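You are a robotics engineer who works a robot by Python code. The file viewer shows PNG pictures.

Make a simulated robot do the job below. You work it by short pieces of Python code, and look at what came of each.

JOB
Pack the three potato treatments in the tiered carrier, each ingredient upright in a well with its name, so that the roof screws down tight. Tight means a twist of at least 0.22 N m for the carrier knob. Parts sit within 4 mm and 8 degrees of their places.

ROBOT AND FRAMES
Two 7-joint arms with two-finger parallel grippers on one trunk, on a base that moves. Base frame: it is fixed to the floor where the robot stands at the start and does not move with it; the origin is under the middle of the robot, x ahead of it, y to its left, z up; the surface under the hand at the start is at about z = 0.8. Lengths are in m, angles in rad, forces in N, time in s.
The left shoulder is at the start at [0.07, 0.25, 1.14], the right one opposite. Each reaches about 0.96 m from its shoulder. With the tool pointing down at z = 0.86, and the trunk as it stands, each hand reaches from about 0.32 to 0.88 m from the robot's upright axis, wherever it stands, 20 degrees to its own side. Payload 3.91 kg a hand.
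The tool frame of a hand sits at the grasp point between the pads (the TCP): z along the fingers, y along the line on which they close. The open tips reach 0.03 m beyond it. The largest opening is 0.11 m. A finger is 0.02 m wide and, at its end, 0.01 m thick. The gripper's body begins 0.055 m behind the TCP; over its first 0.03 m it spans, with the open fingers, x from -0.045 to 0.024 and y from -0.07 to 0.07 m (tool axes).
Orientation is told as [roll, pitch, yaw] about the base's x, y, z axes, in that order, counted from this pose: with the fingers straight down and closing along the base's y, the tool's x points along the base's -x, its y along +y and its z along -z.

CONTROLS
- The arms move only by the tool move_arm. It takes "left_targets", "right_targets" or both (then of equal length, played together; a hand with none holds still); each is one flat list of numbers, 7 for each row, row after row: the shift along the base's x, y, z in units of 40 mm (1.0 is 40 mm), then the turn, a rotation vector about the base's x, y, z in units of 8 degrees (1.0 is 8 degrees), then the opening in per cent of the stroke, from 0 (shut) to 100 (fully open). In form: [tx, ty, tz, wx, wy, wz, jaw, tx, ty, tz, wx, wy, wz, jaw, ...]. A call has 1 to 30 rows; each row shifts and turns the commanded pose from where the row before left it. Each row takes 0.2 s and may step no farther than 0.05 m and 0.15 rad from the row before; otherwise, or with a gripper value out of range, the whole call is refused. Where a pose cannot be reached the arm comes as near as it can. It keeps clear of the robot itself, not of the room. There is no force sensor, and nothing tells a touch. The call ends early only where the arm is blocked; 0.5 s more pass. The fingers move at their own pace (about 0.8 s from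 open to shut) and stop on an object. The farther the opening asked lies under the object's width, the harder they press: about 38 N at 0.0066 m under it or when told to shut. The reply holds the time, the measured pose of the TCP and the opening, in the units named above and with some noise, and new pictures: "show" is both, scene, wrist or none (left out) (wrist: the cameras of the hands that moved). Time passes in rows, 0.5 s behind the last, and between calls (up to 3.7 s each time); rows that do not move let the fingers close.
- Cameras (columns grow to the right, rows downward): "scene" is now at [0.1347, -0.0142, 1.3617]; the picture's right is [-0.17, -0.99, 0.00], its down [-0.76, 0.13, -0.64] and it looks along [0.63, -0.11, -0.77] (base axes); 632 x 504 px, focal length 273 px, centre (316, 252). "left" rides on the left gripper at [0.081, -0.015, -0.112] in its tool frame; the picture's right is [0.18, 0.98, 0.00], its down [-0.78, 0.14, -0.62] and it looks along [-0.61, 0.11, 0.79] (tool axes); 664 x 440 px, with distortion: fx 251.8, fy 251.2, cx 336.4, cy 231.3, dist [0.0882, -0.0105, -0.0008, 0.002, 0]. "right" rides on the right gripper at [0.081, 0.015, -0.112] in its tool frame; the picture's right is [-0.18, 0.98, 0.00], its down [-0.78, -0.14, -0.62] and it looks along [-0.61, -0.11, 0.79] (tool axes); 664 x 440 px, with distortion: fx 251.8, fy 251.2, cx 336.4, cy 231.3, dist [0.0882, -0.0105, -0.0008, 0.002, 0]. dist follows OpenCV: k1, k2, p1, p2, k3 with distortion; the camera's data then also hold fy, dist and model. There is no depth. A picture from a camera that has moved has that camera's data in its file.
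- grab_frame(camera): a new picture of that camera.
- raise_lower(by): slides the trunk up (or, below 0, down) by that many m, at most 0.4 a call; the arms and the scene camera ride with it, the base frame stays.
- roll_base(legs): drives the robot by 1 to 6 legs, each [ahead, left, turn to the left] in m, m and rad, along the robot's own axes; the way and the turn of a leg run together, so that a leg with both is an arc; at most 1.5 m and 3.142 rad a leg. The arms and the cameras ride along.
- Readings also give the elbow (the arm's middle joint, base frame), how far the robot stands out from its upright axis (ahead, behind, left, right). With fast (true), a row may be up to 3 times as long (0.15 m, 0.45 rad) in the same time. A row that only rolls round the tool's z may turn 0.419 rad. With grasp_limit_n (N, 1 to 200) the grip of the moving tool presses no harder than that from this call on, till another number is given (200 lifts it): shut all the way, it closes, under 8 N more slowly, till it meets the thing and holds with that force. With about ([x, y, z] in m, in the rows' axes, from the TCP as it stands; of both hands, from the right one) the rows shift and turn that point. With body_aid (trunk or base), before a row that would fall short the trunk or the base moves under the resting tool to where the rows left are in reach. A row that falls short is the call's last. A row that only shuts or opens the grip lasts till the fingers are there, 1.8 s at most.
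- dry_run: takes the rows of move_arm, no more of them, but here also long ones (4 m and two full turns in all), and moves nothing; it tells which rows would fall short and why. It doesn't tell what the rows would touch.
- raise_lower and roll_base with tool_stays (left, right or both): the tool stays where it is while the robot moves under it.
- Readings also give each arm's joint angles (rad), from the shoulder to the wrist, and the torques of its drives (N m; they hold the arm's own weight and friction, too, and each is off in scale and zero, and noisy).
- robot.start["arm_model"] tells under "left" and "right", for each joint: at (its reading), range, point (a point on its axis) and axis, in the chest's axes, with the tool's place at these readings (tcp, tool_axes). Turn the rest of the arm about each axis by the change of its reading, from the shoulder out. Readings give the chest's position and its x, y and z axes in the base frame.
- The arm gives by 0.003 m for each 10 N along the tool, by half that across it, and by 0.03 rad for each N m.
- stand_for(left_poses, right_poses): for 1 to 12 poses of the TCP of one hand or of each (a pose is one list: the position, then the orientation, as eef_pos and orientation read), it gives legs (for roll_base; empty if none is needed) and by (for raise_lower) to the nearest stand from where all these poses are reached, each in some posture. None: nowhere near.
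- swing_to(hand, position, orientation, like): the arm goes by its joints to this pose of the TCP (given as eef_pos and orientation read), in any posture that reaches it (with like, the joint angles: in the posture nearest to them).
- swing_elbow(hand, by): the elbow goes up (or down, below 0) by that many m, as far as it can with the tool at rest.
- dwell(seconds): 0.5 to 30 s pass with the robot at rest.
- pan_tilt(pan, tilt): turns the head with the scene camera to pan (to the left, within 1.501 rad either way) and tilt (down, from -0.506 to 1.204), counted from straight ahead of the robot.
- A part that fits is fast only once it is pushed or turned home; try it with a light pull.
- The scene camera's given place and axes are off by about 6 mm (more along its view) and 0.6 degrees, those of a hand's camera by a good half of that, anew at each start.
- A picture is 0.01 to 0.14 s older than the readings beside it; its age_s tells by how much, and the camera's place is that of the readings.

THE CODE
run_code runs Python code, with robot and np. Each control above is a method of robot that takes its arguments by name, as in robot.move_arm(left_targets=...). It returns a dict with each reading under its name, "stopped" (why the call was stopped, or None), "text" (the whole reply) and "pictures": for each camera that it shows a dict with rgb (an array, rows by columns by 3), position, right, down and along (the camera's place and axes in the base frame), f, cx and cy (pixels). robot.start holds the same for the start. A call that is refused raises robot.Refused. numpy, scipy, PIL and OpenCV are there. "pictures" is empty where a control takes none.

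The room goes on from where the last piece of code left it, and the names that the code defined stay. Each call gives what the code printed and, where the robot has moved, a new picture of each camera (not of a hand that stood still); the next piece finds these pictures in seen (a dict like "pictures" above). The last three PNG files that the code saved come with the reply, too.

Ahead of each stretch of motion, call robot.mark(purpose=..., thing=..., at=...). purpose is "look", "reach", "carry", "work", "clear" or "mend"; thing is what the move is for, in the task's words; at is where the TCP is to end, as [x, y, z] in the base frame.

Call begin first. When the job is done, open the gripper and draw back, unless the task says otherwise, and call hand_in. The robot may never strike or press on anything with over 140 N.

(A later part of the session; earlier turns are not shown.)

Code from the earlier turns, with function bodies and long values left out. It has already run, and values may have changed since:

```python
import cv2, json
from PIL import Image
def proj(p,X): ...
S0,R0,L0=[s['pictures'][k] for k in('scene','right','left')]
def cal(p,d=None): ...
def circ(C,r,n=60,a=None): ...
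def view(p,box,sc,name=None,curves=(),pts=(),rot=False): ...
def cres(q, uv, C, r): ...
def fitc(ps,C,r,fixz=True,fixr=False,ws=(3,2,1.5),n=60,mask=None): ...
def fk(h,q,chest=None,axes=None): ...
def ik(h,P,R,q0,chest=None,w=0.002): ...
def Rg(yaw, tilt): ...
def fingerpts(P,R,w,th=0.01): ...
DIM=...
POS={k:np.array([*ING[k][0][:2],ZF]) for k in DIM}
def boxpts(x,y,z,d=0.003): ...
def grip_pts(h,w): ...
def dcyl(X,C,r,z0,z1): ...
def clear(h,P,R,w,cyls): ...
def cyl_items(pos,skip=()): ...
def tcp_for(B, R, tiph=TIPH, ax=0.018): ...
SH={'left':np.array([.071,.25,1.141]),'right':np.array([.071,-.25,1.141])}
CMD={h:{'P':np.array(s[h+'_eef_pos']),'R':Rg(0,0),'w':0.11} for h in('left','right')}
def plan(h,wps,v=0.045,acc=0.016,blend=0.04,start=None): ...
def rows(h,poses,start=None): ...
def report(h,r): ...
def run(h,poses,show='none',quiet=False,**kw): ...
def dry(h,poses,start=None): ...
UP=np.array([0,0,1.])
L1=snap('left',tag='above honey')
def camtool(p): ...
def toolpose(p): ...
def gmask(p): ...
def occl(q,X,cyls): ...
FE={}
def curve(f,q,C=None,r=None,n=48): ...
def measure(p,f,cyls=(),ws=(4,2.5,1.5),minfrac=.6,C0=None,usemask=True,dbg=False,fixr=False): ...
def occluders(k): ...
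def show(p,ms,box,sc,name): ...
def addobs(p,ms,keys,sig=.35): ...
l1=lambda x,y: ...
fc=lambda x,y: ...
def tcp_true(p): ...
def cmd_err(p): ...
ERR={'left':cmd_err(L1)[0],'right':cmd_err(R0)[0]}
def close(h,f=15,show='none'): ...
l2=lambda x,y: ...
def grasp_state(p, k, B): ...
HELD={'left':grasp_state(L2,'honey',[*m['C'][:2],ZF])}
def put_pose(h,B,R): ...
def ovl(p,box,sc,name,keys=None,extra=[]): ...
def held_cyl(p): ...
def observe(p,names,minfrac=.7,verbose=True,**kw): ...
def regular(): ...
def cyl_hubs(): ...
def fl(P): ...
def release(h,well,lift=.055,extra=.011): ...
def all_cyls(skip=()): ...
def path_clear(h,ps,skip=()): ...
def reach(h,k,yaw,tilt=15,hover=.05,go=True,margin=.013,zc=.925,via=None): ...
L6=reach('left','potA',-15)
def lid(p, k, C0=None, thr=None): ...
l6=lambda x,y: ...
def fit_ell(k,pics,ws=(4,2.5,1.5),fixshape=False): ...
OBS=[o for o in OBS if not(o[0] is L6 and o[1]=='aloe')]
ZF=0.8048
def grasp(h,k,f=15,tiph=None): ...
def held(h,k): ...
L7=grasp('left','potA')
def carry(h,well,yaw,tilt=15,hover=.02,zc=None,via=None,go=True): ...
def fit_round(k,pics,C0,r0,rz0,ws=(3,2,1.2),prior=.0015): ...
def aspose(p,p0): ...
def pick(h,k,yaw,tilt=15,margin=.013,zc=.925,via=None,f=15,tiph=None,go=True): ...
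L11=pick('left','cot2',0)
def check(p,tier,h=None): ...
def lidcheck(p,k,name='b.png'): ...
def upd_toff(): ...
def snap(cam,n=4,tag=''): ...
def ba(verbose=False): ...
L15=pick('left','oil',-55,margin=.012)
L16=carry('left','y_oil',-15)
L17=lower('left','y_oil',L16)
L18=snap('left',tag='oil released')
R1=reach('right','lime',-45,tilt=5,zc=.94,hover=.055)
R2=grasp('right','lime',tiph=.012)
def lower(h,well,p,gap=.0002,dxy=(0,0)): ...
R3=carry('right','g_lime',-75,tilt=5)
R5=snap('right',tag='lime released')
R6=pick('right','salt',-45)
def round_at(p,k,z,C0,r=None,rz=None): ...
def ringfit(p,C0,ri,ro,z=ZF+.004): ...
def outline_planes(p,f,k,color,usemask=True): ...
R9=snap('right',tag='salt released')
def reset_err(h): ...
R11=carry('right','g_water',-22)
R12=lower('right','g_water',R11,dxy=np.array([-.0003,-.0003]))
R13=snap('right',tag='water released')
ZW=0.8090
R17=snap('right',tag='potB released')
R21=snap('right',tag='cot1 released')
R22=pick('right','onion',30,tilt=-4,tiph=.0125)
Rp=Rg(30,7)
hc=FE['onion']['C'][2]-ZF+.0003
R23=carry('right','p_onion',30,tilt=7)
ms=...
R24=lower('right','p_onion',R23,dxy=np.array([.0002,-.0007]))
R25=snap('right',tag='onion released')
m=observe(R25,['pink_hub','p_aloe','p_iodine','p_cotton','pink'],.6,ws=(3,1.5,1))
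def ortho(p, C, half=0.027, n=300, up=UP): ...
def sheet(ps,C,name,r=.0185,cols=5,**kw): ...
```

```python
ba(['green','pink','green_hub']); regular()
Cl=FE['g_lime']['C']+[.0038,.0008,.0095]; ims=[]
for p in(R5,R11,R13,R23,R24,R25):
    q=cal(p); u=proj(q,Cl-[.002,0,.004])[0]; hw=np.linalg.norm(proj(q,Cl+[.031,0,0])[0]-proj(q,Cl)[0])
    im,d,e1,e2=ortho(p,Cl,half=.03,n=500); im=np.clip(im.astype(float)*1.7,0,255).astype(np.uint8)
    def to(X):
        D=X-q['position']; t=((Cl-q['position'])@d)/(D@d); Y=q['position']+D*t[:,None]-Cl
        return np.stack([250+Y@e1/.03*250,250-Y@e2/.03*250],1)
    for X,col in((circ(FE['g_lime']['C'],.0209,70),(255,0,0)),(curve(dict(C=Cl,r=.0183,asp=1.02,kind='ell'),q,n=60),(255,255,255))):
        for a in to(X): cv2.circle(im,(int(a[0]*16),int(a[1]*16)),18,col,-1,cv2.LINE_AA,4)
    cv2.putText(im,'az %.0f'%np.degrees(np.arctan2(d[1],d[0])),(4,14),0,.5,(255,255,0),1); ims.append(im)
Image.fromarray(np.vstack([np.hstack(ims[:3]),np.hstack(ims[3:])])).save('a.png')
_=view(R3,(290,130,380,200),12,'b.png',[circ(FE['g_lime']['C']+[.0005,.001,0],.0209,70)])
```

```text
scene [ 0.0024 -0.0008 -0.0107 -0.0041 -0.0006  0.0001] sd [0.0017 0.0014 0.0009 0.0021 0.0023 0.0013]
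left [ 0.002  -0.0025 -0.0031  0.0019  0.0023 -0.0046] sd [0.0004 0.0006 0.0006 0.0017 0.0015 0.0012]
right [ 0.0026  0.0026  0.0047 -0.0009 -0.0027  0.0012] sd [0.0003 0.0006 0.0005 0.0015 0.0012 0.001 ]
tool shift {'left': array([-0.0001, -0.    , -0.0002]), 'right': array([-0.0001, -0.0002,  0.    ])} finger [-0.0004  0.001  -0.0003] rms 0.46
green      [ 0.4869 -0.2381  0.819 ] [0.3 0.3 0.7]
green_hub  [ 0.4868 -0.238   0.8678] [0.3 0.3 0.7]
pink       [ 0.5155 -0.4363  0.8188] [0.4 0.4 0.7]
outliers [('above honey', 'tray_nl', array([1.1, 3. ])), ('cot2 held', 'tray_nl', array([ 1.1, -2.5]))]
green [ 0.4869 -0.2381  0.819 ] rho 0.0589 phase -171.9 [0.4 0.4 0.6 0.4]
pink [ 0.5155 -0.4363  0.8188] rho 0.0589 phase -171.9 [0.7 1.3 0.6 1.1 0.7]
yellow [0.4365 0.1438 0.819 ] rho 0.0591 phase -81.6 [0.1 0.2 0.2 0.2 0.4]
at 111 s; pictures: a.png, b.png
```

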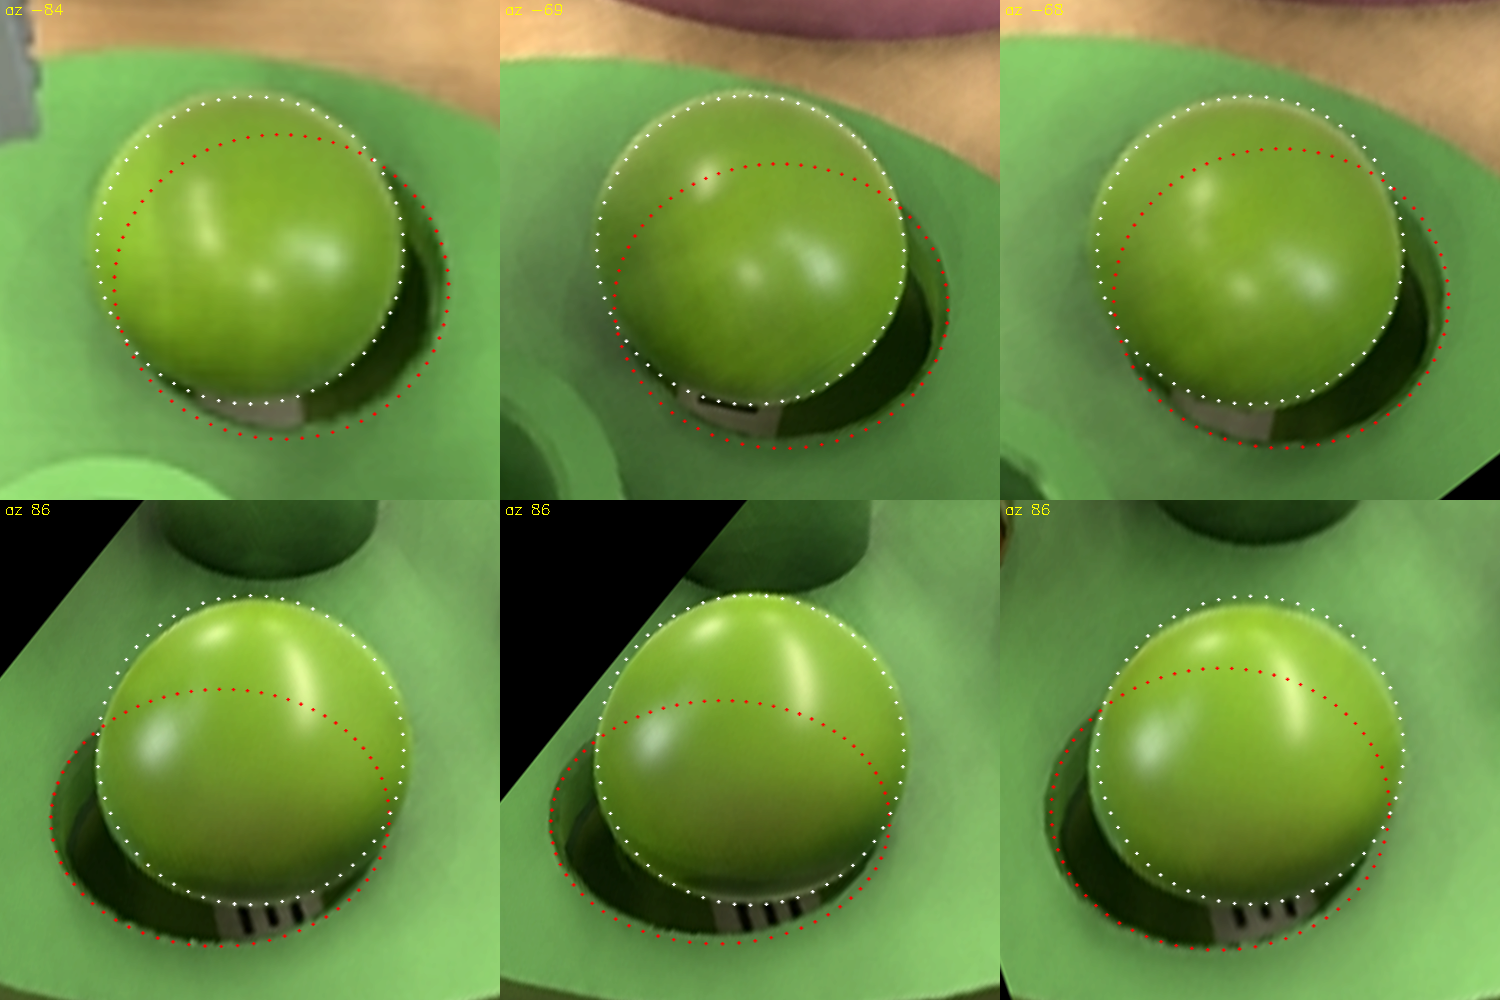

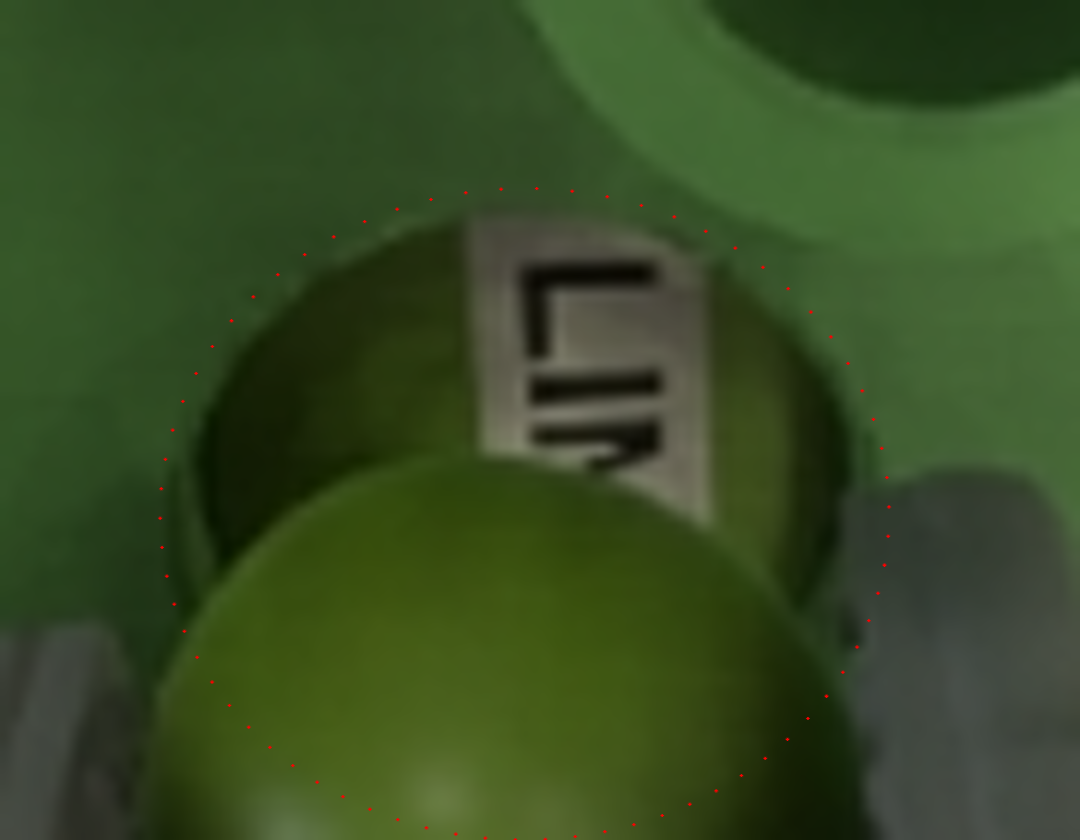

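```python
FE['lime_w']=dict(FE['lime'],C=FE['g_lime']['C']+[.0041,.0009,.0094]); Cl=FE['lime_w']['C']
POS['lime'][:2]=Cl[:2]; reset_err('right')
R=Rg(12,-7); Pt=Cl-.0243*R[:,2]; w=.045; P=Pt-ERR['right']; P0=CMD['right']['P']
ps=plan('right',[dict(P=np.array([*(P0[:2]+.12*(P[:2]-P0[:2])),.922]),b=.02),dict(P=np.array([P[0],P[1],.922]),R=R,w=w,b=.015),dict(P=P+UP*.045,v=.03,b=0),dict(P=P,v=.018)])
print(clear('right',Pt,R,w,all_cyls(['lime'])),path_clear('right',ps,['lime']),'tip z',(grip_pts('right',w)@R.T+Pt)[:,2].min())
R2_=Rg(12,8); print(clear('right',Cl-.0243*R2_[:,2],R2_,w,all_cyls(['lime'])))
t=dry('right',ps)['text']
if 'every row' in t:
    robot.mark(purpose='mend',thing='lime',at=fl(Pt))
    run('right',ps+[dict(ps[-1]),dict(ps[-1],w=0.0)],grasp_limit_n=15)
    R26=snap('right',tag='lime regrip'); print(cmd_err(R26))
    _=ovl(R26,(220,100,460,290),5,'a.png',['lime_w','g_lime'])
```

```text
(np.float64(0.0008391617433564473), 'green_hub') (np.float64(0.0008391617433564473), 'green_hub') tip z 0.8215258717011734
(np.float64(0.0031428594086706715), 'green_hub')
9 every row is in reach
right t 114.1 stopped None P [ 0.4829 -0.2924  0.8522] dP mm [-1.7  1.9  0.1] dR [ 0.     -0.0002  0.0046] w 0.0341 
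   q [1.452, 1.031, -1.714, 2.016, -1.651, 1.463, -2.363] elb [0.2891, -0.583, 1.1203] chest [0.0048, -0.0015, 1.1462] base [0.0018, -0.0006, -0.002]
(array([-0.0012,  0.001 ,  0.0003]), array([-0.0008, -0.0014,  0.0044]))
at 114 s; pictures: scene, right, a.png
```

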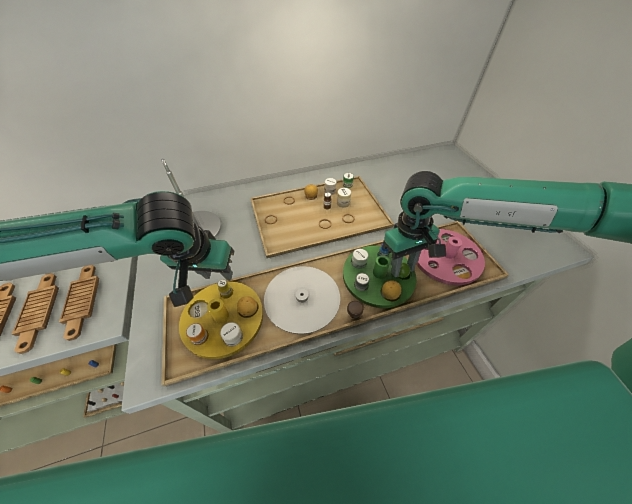

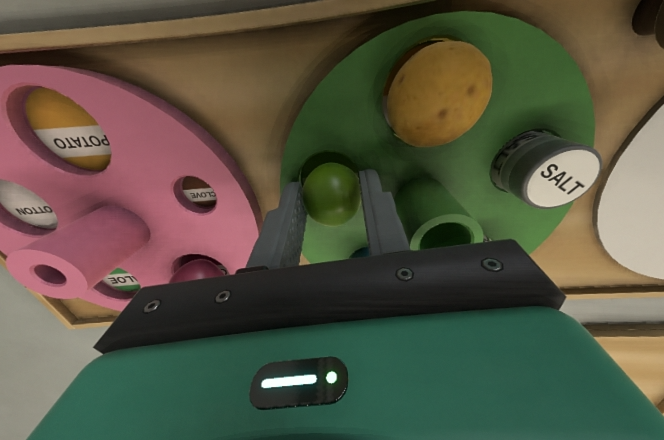

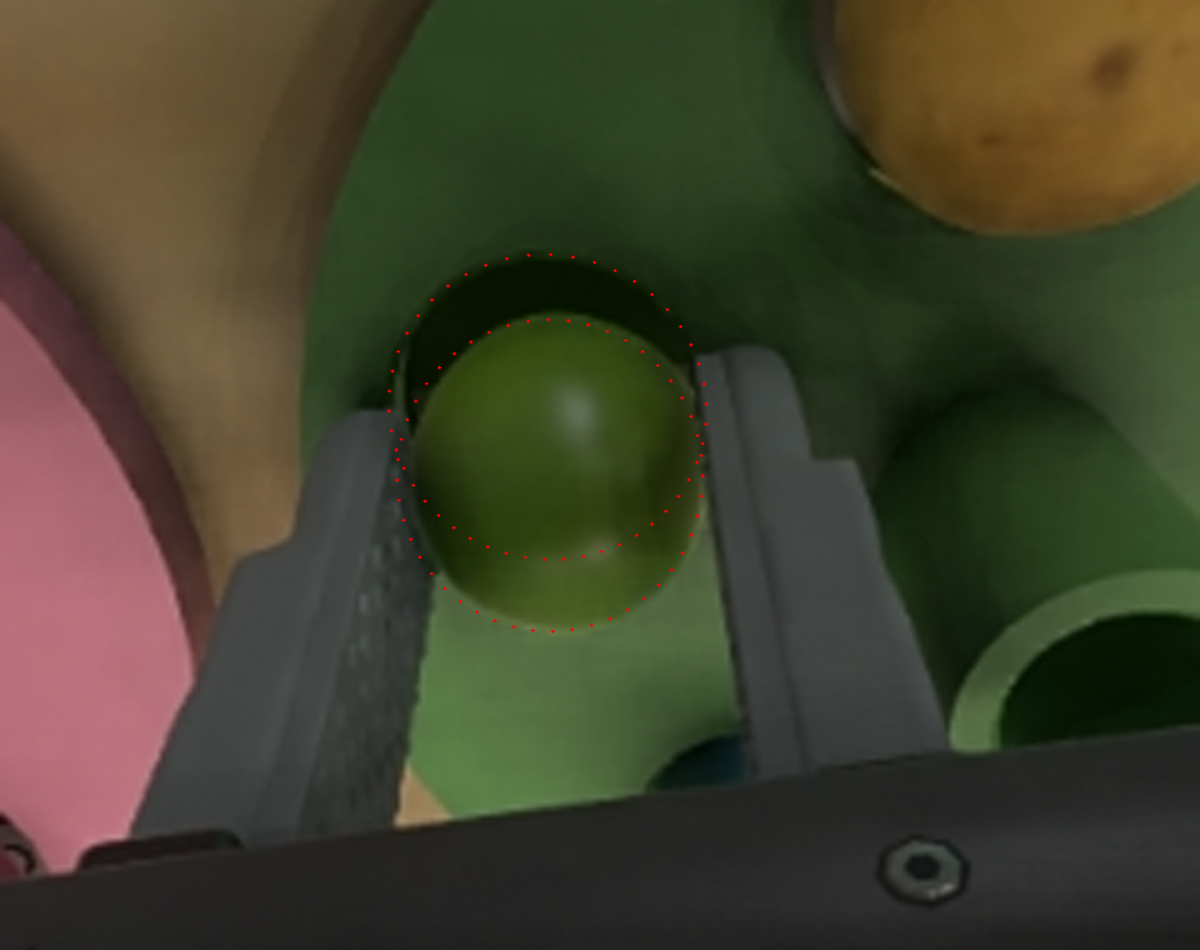

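```python
m=observe(R26,['green','p_potato','p_iodine'],.4,ws=(3,1.5,1))
Pt,Rt=tcp_true(R26); cc=Rt.T@(Cl-Pt); cc[1]=0; C0=Pt+Rt@cc; e=cmd_err(R26)[0]; print(cc,C0-FE['g_lime']['C'])
u=np.array([np.cos(np.radians(12)),np.sin(np.radians(12)),0]); C1=FE['g_lime']['C']+.0032*u; C1[2]=C0[2]+.0004
dR=Rt@CMD['right']['R'].T
def pose_c(C,tilt): R=Rg(12,tilt); return dict(P=C-dR@R@cc-e,R=R,w=0.0)
ps=[pose_c(C0*(1-t)+C1*t+UP*hh,-7+15*t) for t,hh in((.05,.0015),(.3,.003),(.65,.003),(.95,.0015),(1,0))]
robot.mark(purpose='mend',thing='lime',at=fl(ps[-1]['P']+e))
run('right',ps); R27=snap('right',tag='lime righted')
Pt,Rt=tcp_true(R27); print('lime - well',np.round((Pt+Rt@cc-FE['g_lime']['C'])*1000,1))
HELD['right']=dict(k='lime',b=cc,c=cc)
print(clear('right',Pt,Rt,.041,all_cyls(['lime'])))
release('right','g_lime',lift=.06,extra=.007); R28=snap('right',tag='lime released 2'); POS['lime'][:2]+=.0037*u[:2]
FE['lime_w']['C']=FE['g_lime']['C']+.0037*u+UP*.0097
ovl(R27,(220,100,460,290),4,'a.png',['lime_w','g_lime']); _=ovl(R28,(240,60,440,240),5,'b.png',['lime_w','g_lime'])
```

```text
green      d mm [0.1 0.1] r 0.0900 (0.0900) e 0.13 inl 0.44
  p_potato   d mm [0.2 1.2] r 0.0227 (0.0229) e 0.14 inl 0.98
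  p_iodine   d mm [-0.3  1.1] r 0.0128 (0.0131) e 0.11 inl 0.92
[0.0001 0.     0.0242] [0.0038 0.0022 0.0094]
right t 115.4 stopped None P [ 0.4764 -0.2974  0.8539] dP mm [-1.4 -0.2  1.5] dR [0.0018 0.001  0.0048] w 0.0341 
   q [1.417, 1.15, -1.702, 2.171, -1.887, 1.29, -2.285] elb [0.2483, -0.6054, 1.1166] chest [0.0046, -0.0017, 1.1462] base [0.0018, -0.0006, -0.002]
lime - well [ 3.  -0.8 10.6]
(np.float64(0.0068602234824991296), 'green_hub')
at 117 s; pictures: scene, right, a.png, b.png
```

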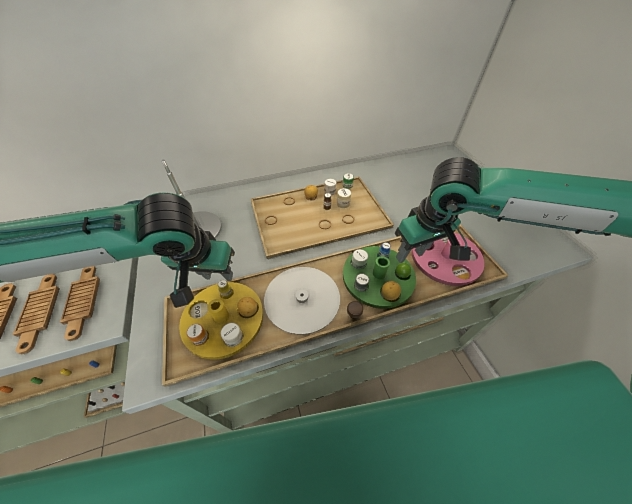

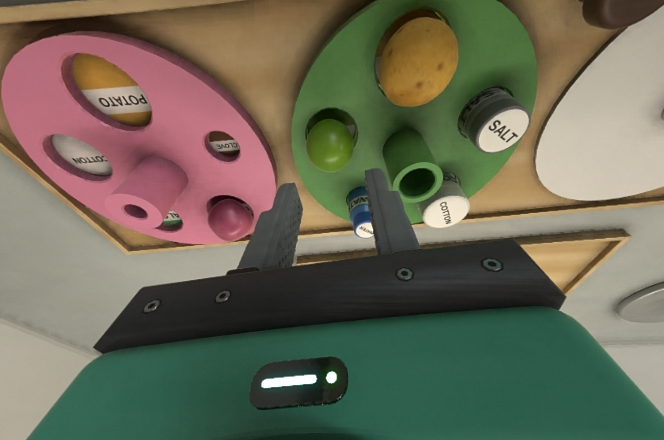

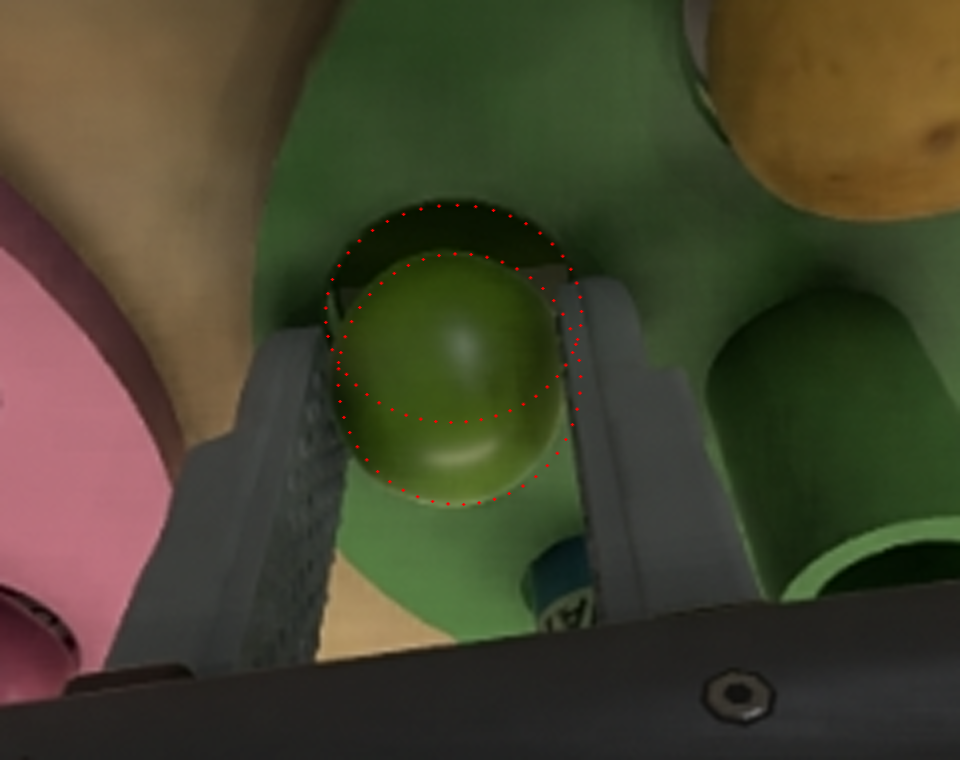

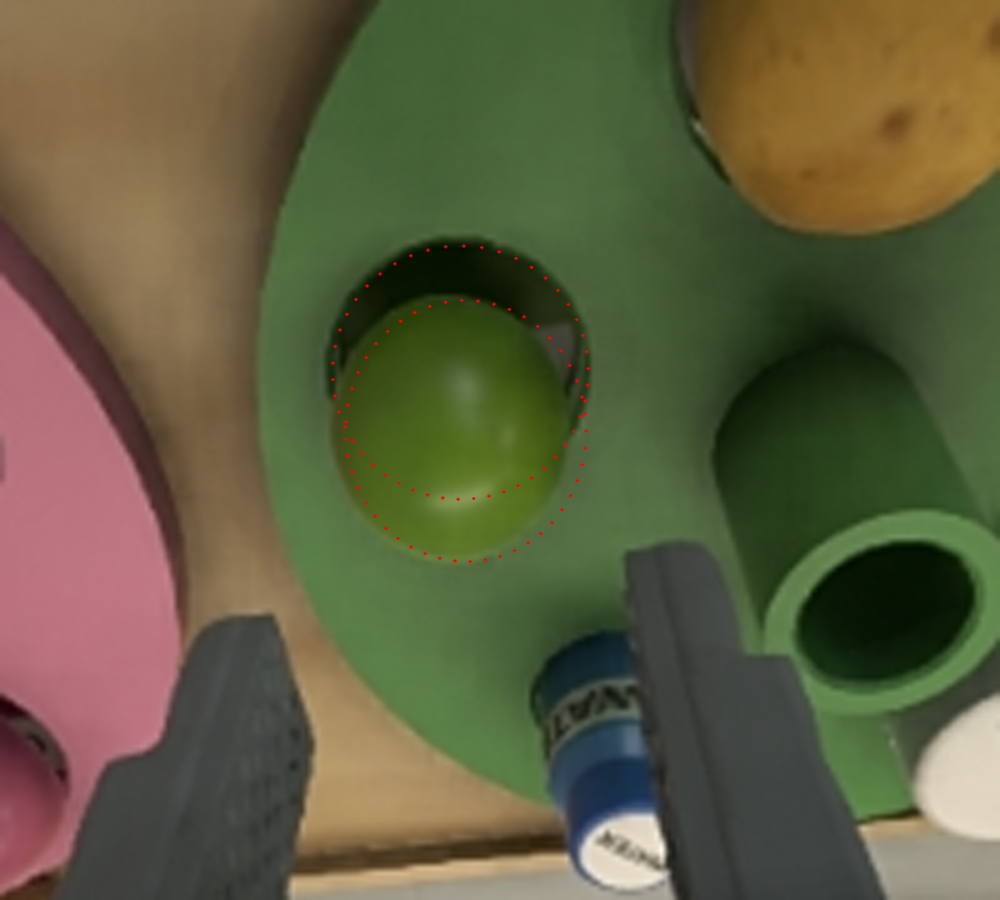

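```python
m=observe(R28,['green','green_hub','pink','pink_hub','p_potato','p_iodine','p_cotton'],.6,ws=(3,1.5,1)); addobs(R28,m,list(m),.7)
ba(['green','pink','aloe','cot3','iodine','egg']); regular()
POS['onion'][:2]=FE['p_onion']['C'][:2]+[.0025,.0015]
DIM['iodine']=(.0112,FE['iodine']['C'][2]-ZF)
def table(h,seq,yaws=np.arange(-105,31,15),tilt=15,margin=.012):
    pos=dict(POS); print('           ',' '.join('%8d'%y for y in yaws))
    for k,wl in seq:
        for nm,B in(('pick',pos[k]),('put ',np.array([*FE[wl]['C'][:2],ZW]))):
            out=[]
            for y in yaws:
                R=Rg(y,tilt); P=tcp_for(B,R); d,_=clear(h,P,R,2*DIM[k][0]+margin,{**cyl_items(pos,[k]),**cyl_hubs()})
                out.append('%4.0f/%3.0f'%(d*1000,1000*np.linalg.norm(P-.19*R[:,2]-SH[h])))
            print('%-6s'%k,nm,' '.join(out))
        pos[k]=B
table('right',[('potC','p_potato'),('iodine','p_iodine'),('cot3','p_cotton'),('aloe','p_aloe')])
```

```text
green_hub  d mm [-0.6 -0.3] r 0.0165 (0.0165) e 0.11 inl 0.73
  pink       d mm [-0.3 -0. ] r 0.0901 (0.0900) e 0.12 inl 0.68
  pink_hub   d mm [-0.4  0.3] r 0.0164 (0.0165) e 0.08 inl 0.71
  p_potato   d mm [-0.8  0.7] r 0.0228 (0.0229) e 0.13 inl 0.90
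  p_iodine   d mm [-1.2  0.6] r 0.0128 (0.0131) e 0.13 inl 0.94
  p_cotton   d mm [-0.9  1.2] r 0.0198 (0.0203) e 0.12 inl 0.94
scene [ 0.0024 -0.0008 -0.0107 -0.004  -0.0006  0.0002] sd [0.0017 0.0014 0.0009 0.0021 0.0023 0.0013]
left [ 0.002  -0.0025 -0.0031  0.0019  0.0023 -0.0046] sd [0.0004 0.0006 0.0006 0.0017 0.0015 0.0012]
right [ 0.0026  0.0027  0.0047 -0.0009 -0.0026  0.0012] sd [0.0003 0.0006 0.0005 0.0014 0.0011 0.001 ]
tool shift {'left': array([-0.0001,  0.    , -0.0002]), 'right': array([-0.0002, -0.0002,  0.    ])} finger [-0.0004  0.001  -0.0003] rms 0.45
aloe       [ 0.8615 -0.2527  0.844 ] [0.9 1.  0.9]
cot3       [ 0.8389 -0.187   0.8455] [0.6 0.5 0.8]
egg        [ 0.7724 -0.2159  0.8516] [0.8 0.9 1. ]
green      [ 0.4868 -0.2381  0.819 ] [0.3 0.3 0.7]
iodine     [ 0.7638 -0.1622  0.8563] [0.4 0.4 0.8]
pink       [ 0.5155 -0.4363  0.8189] [0.4 0.4 0.7]
outliers [('above honey', 'tray_nl', array([1.1, 3. ])), ('cot2 held', 'tray_nl', array([ 1.1, -2.4]))]
green [ 0.4868 -0.2381  0.819 ] rho 0.0589 phase -171.9 [0.4 0.4 0.7 0.4]
pink [ 0.5155 -0.4363  0.8189] rho 0.0589 phase -171.8 [0.7 1.1 0.6 1.1 0.6]
yellow [0.4365 0.1438 0.819 ] rho 0.0591 phase -81.6 [0.1 0.2 0.2 0.2 0.4]
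                -105      -90      -75      -60      -45      -30      -15        0       15       30
potC   pick   29/797   27/784   22/771   21/757   20/744   15/733    9/726    8/721    6/721    4/724
potC   put    -4/437   -1/423   -0/411    2/402    8/395   17/392   25/393   33/398   34/407   26/418
iodine pick   16/728   21/715   22/701   18/687   11/675    5/665    2/657    1/654    1/654   -1/658
iodine put    17/452   20/438   21/425   18/414   15/405   16/400   14/399   11/401    9/408   10/417
cot3   pick   18/797   14/784   12/770   12/756    9/744   12/735   18/728   15/725   14/725   12/730
cot3   put     7/498   14/485   17/473   10/464    1/458   -1/456    3/458    2/464    5/473    6/484
aloe   pick   38/813   35/799   37/785   43/772   51/761   58/752   58/746   51/744   43/746   37/752
aloe   put     4/545    1/532    5/519   13/509   11/501   13/498   11/498   13/502    8/510    1/520
at 117 s; pictures: none, as the robot has not moved
```

```python
reset_err('right')
R29=pick('right','potC',-28,tiph=.0155)
```

```text
grasp clearance (np.float64(0.015013925220049261), 'cot3') path (np.float64(0.015013925220049261), 'cot3')
14 every row is in reach
right t 122.0 stopped None P [ 0.8202 -0.1165  0.8491] dP mm [-1.9  1.1  0.3] dR [-0.0047  0.0056  0.0039] w 0.041 
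   q [1.457, 0.157, -1.641, 0.782, -1.833, 1.321, -1.981] elb [0.4656, -0.2921, 1.0876] chest [0.006, 0.0007, 1.1345] base [0.0018, -0.0006, -0.002]
err (array([-0.0016,  0.0006,  0.0003]), array([-0.0036,  0.0053,  0.0037]))
tool y offset mm -0.5
at 122 s; pictures: scene, right, a.png
```

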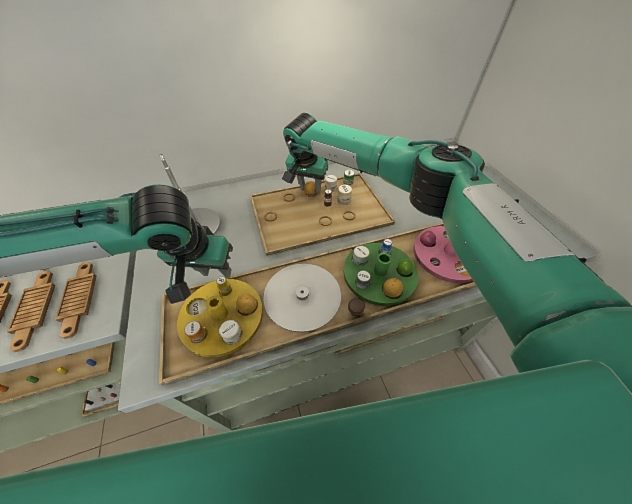

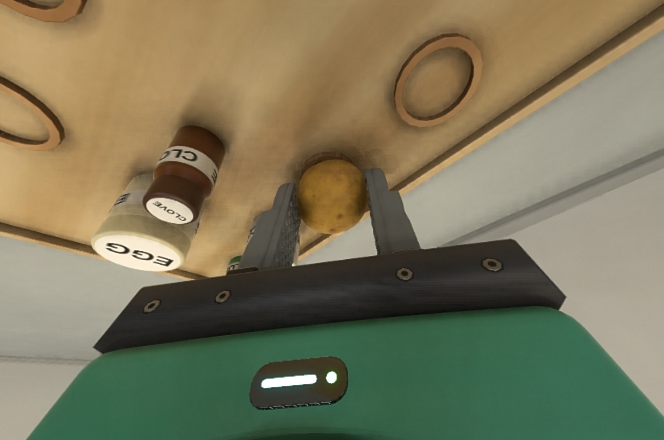

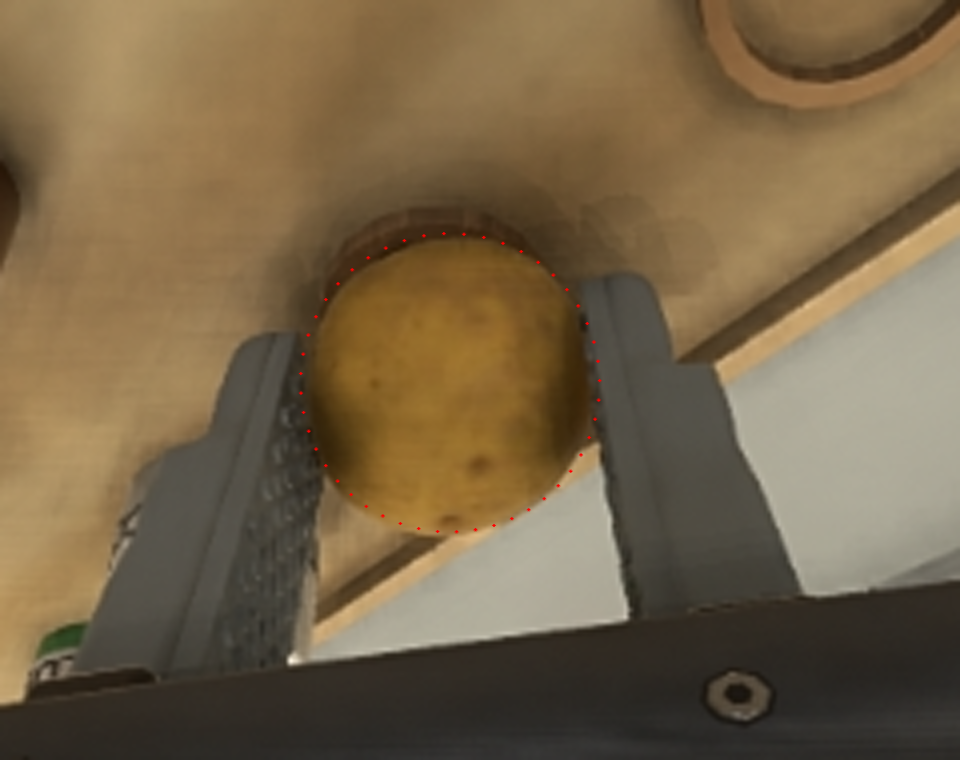

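```python
for k in('egg','iodine'):
    m=measure(R29,FE[k],[],ws=(3,2,1.2),usemask=False)
    if m: print(k,np.round((m['C']-FE[k]['C'])*1000,1),round(m['r'],4),m['inl']); OBS.append((R29,k,m['uv'],.7))
reset_err('right')
R30=carry('right','p_potato',-5)
if R30: ms=check(R30,'pink')
```

```text
egg [ 0.2 -0.9  0. ] 0.0208 0.9375
iodine [ 0.2 -1.3  0. ] 0.0086 1.0
put clearance (np.float64(0.0323765686276536), 'pink_hub') load on way 0.0182 hand on way (np.float64(0.018773747341867292), 'cot3')
17 every row is in reach
right t 126.4 stopped None P [ 0.4516 -0.4462  0.8753] dP mm [ 0.6 -2.5  2.4] dR [0.0051 0.0024 0.0056] w 0.041 
   q [1.426, 1.541, -1.651, 2.196, -1.897, 1.201, -2.339] elb [0.0982, -0.6486, 1.1295] chest [0.0038, -0.0013, 1.1346] base [0.0018, -0.0006, -0.002]
err (array([ 0.0002, -0.0015,  0.0017]), array([0.0038, 0.0015, 0.005 ]))
  pink       d mm [ 0.4 -0.4] r 0.0902 (0.0900) e 0.13 inl 0.54
  p_potato   d mm [ 0.8 -0.4] r 0.0240 (0.0229) e 0.21 inl 0.46
  p_iodine   d mm [-1.  -0.5] r 0.0128 (0.0131) e 0.11 inl 0.96
at 126 s; pictures: scene, right, a.png
```

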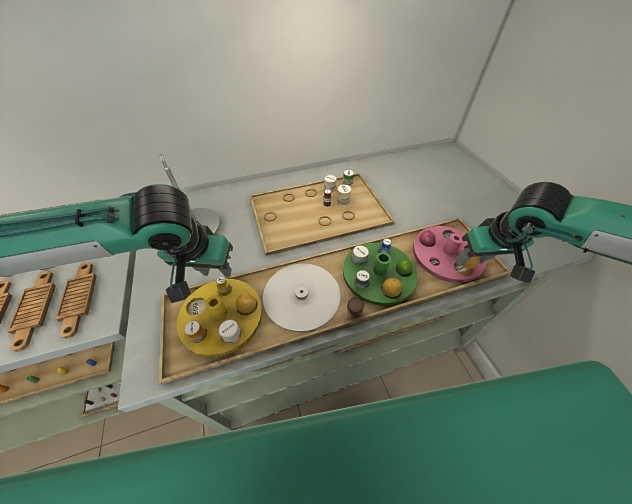

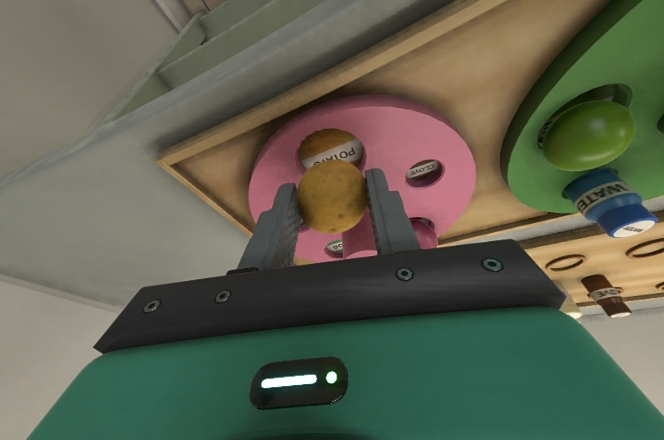

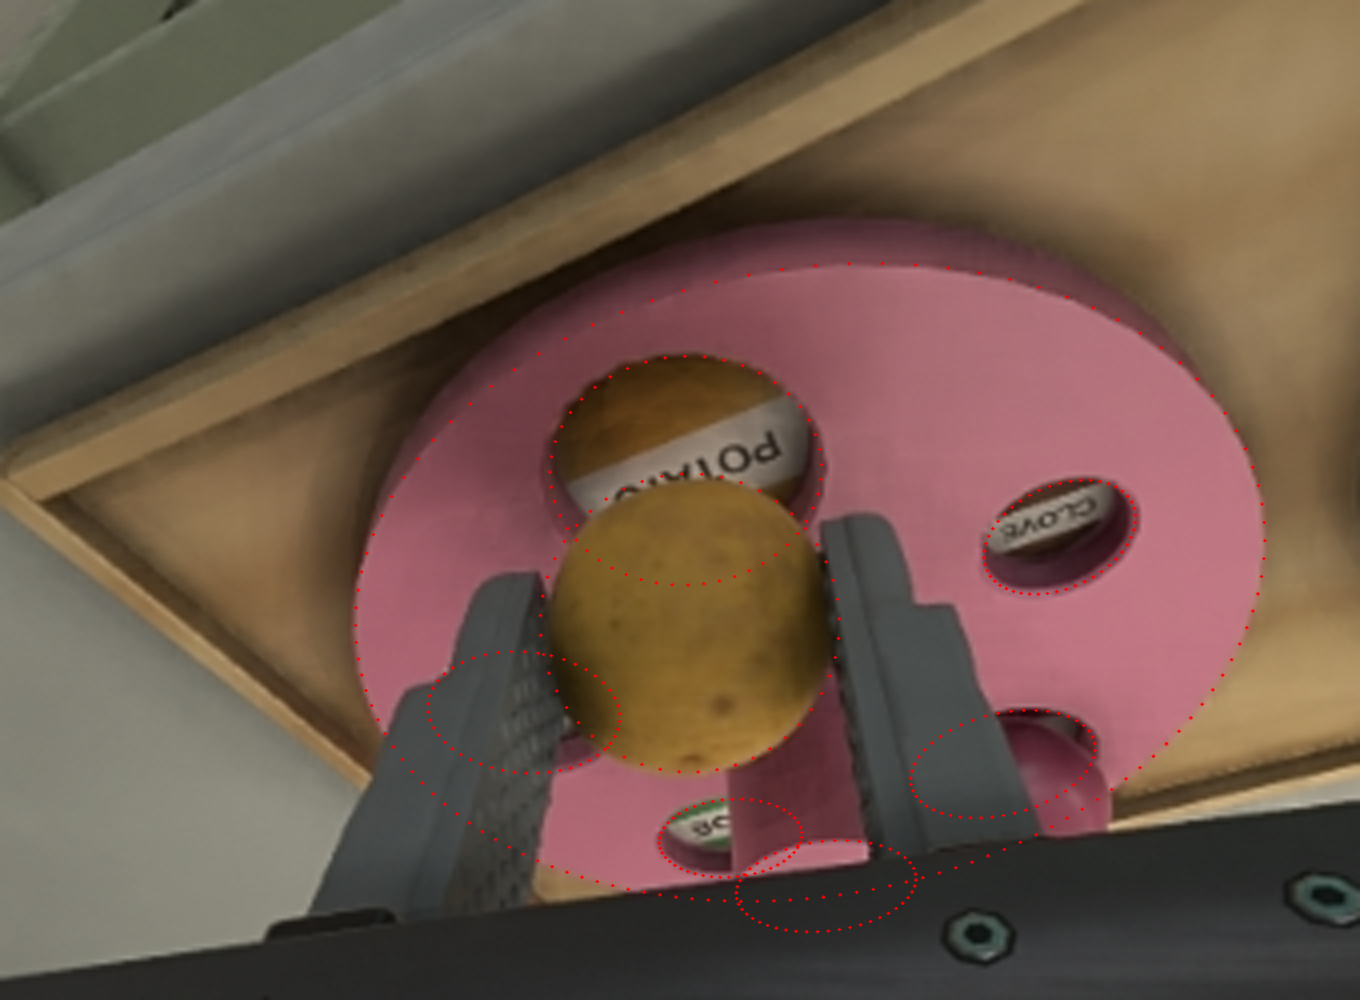

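```python
addobs(R30,ms,['pink'],.6)
R31=lower('right','p_potato',R30,dxy=np.array([.0002,-.0004]))
release('right','p_potato'); R32=snap('right',tag='potC released'); lidcheck(R32,'potC')
reset_err('right')
R33=pick('right','iodine',-58,margin=.012)
```

```text
move mm [ -1.1   0.5 -21.1] held higher by 0.0
right t 127.5 stopped None P [ 0.4508 -0.4446  0.8536] dP mm [ 0.9 -1.4  1.8] dR [0.005  0.0014 0.0056] w 0.041 
   q [1.386, 1.531, -1.676, 2.183, -1.943, 1.15, -2.32] elb [0.105, -0.6503, 1.1255] chest [0.0038, -0.0013, 1.1346] base [0.0018, -0.0006, -0.002]
base vs well mm [ 0.2  0.4 -0.4]
grasp clearance (np.float64(0.016801314119477714), 'egg') path (np.float64(0.016801314119477714), 'egg')
15 every row is in reach
right t 134.2 stopped None P [ 0.7617 -0.1576  0.8518] dP mm [-0.6  0.2 -0.5] dR [0.0013 0.0031 0.0028] w 0.0229 
   q [1.464, 0.318, -1.642, 1.077, -1.868, 1.484, -1.337] elb [0.4534, -0.3563, 1.0921] chest [0.0039, 0.0008, 1.1351] base [0.0018, -0.0006, -0.002]
err (array([-0.0003,  0.0003,  0.0002]), array([0.0019, 0.0028, 0.0023]))
in hand d mm [1.1 0.1 0. ] r 0.0085 inl 0.94
tool y offset mm -0.0
at 134 s; pictures: scene, right, b.png, a.png
```

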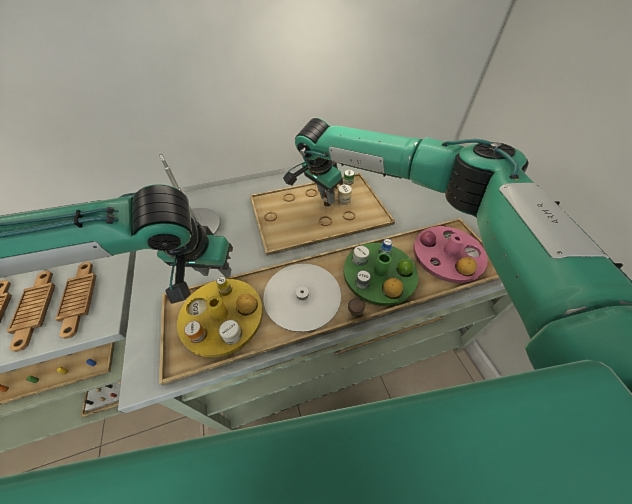

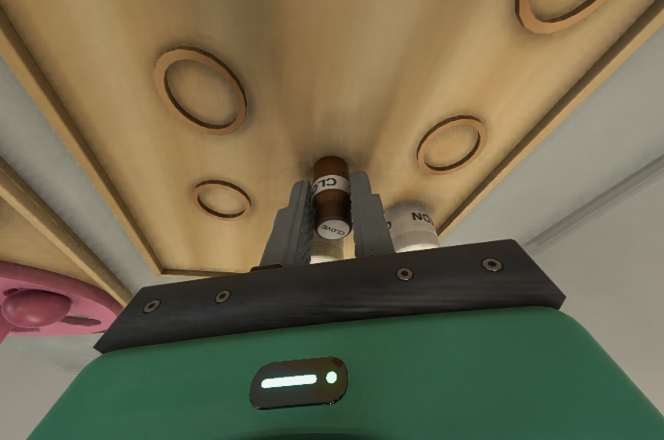

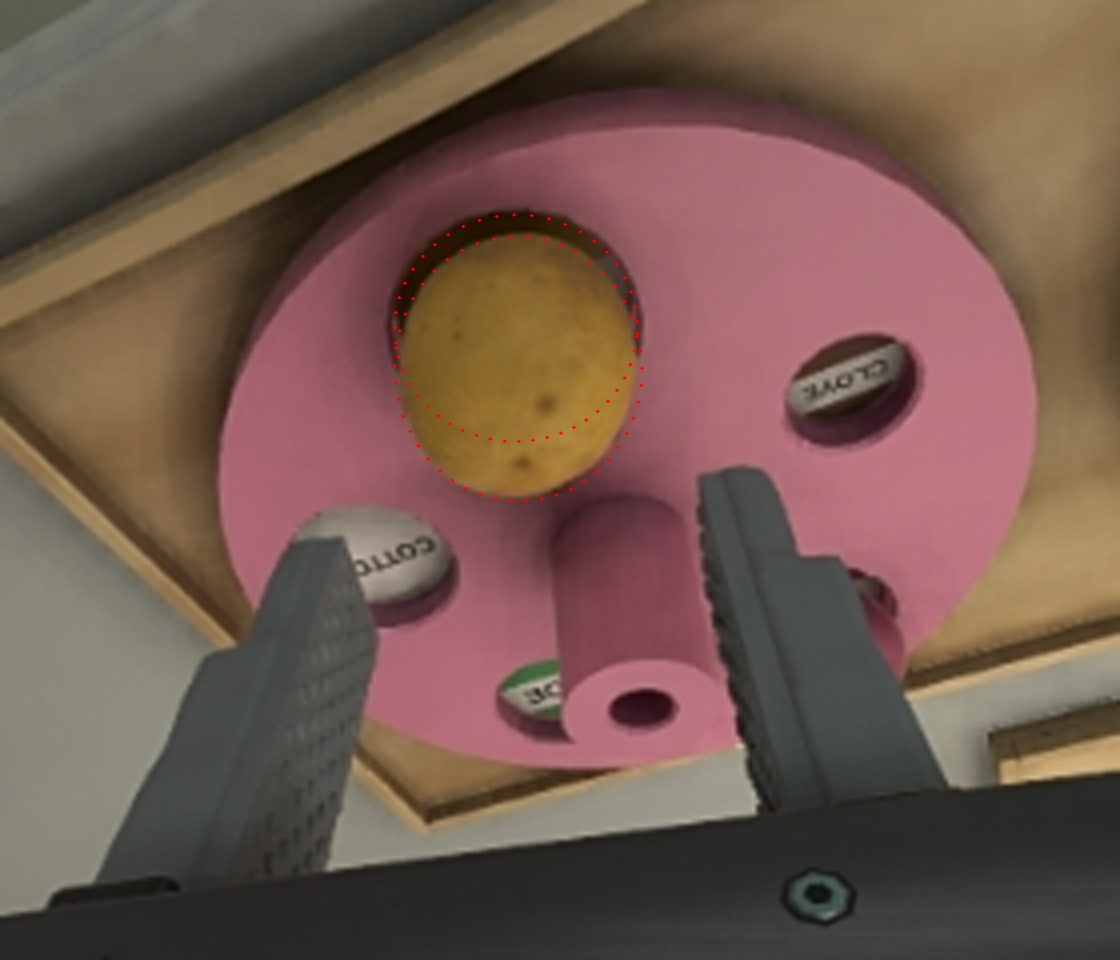

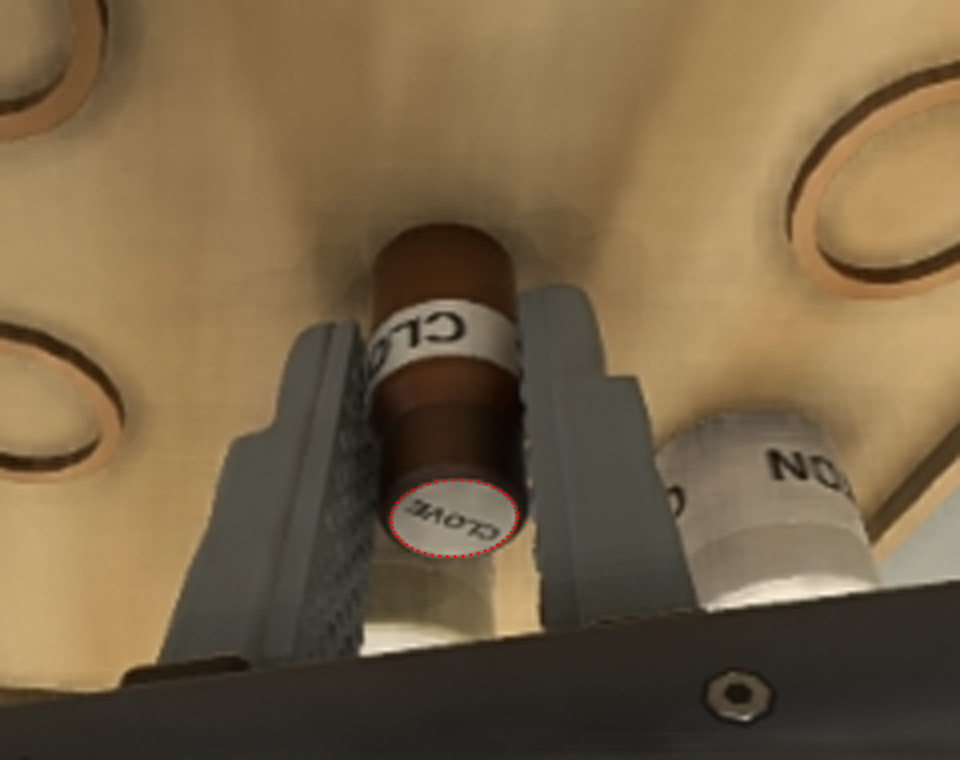

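```python
m=observe(R32,['pink','pink_hub','p_iodine'],.6,ws=(3,1.5,1)); addobs(R32,m,['pink','pink_hub'],.6)
DIM['iodine']=(.0115,DIM['iodine'][1]); reset_err('right')
R34=carry('right','p_iodine',-62)
if R34: ms=check(R34,'pink')
```

```text
pink       d mm [-0.2  0.1] r 0.0900 (0.0900) e 0.13 inl 0.65
  p_iodine   d mm [-1.3 -0.2] r 0.0128 (0.0131) e 0.12 inl 0.96
put clearance (np.float64(0.01887674749124405), 'potC') load on way 0.0209 hand on way (np.float64(0.016926638625269937), 'egg')
14 every row is in reach
right t 138.2 stopped None P [ 0.4887 -0.38    0.8779] dP mm [ 0.8 -2.1  1.7] dR [ 0.0016  0.0008 -0.0009] w 0.0229 
   q [1.468, 1.215, -1.665, 2.136, -1.941, 1.543, -1.108] elb [0.2291, -0.6178, 1.1201] chest [0.0033, -0.0009, 1.1363] base [0.0018, -0.0006, -0.002]
err (array([-0.0001, -0.0014,  0.0009]), array([ 0.0014,  0.0008, -0.0001]))
  pink       d mm [0.2 1.2] r 0.0900 (0.0900) e 0.12 inl 0.51
  p_iodine   d mm [-0.1  2.3] r 0.0128 (0.0131) e 0.14 inl 0.54
at 138 s; pictures: scene, right, a.png
```

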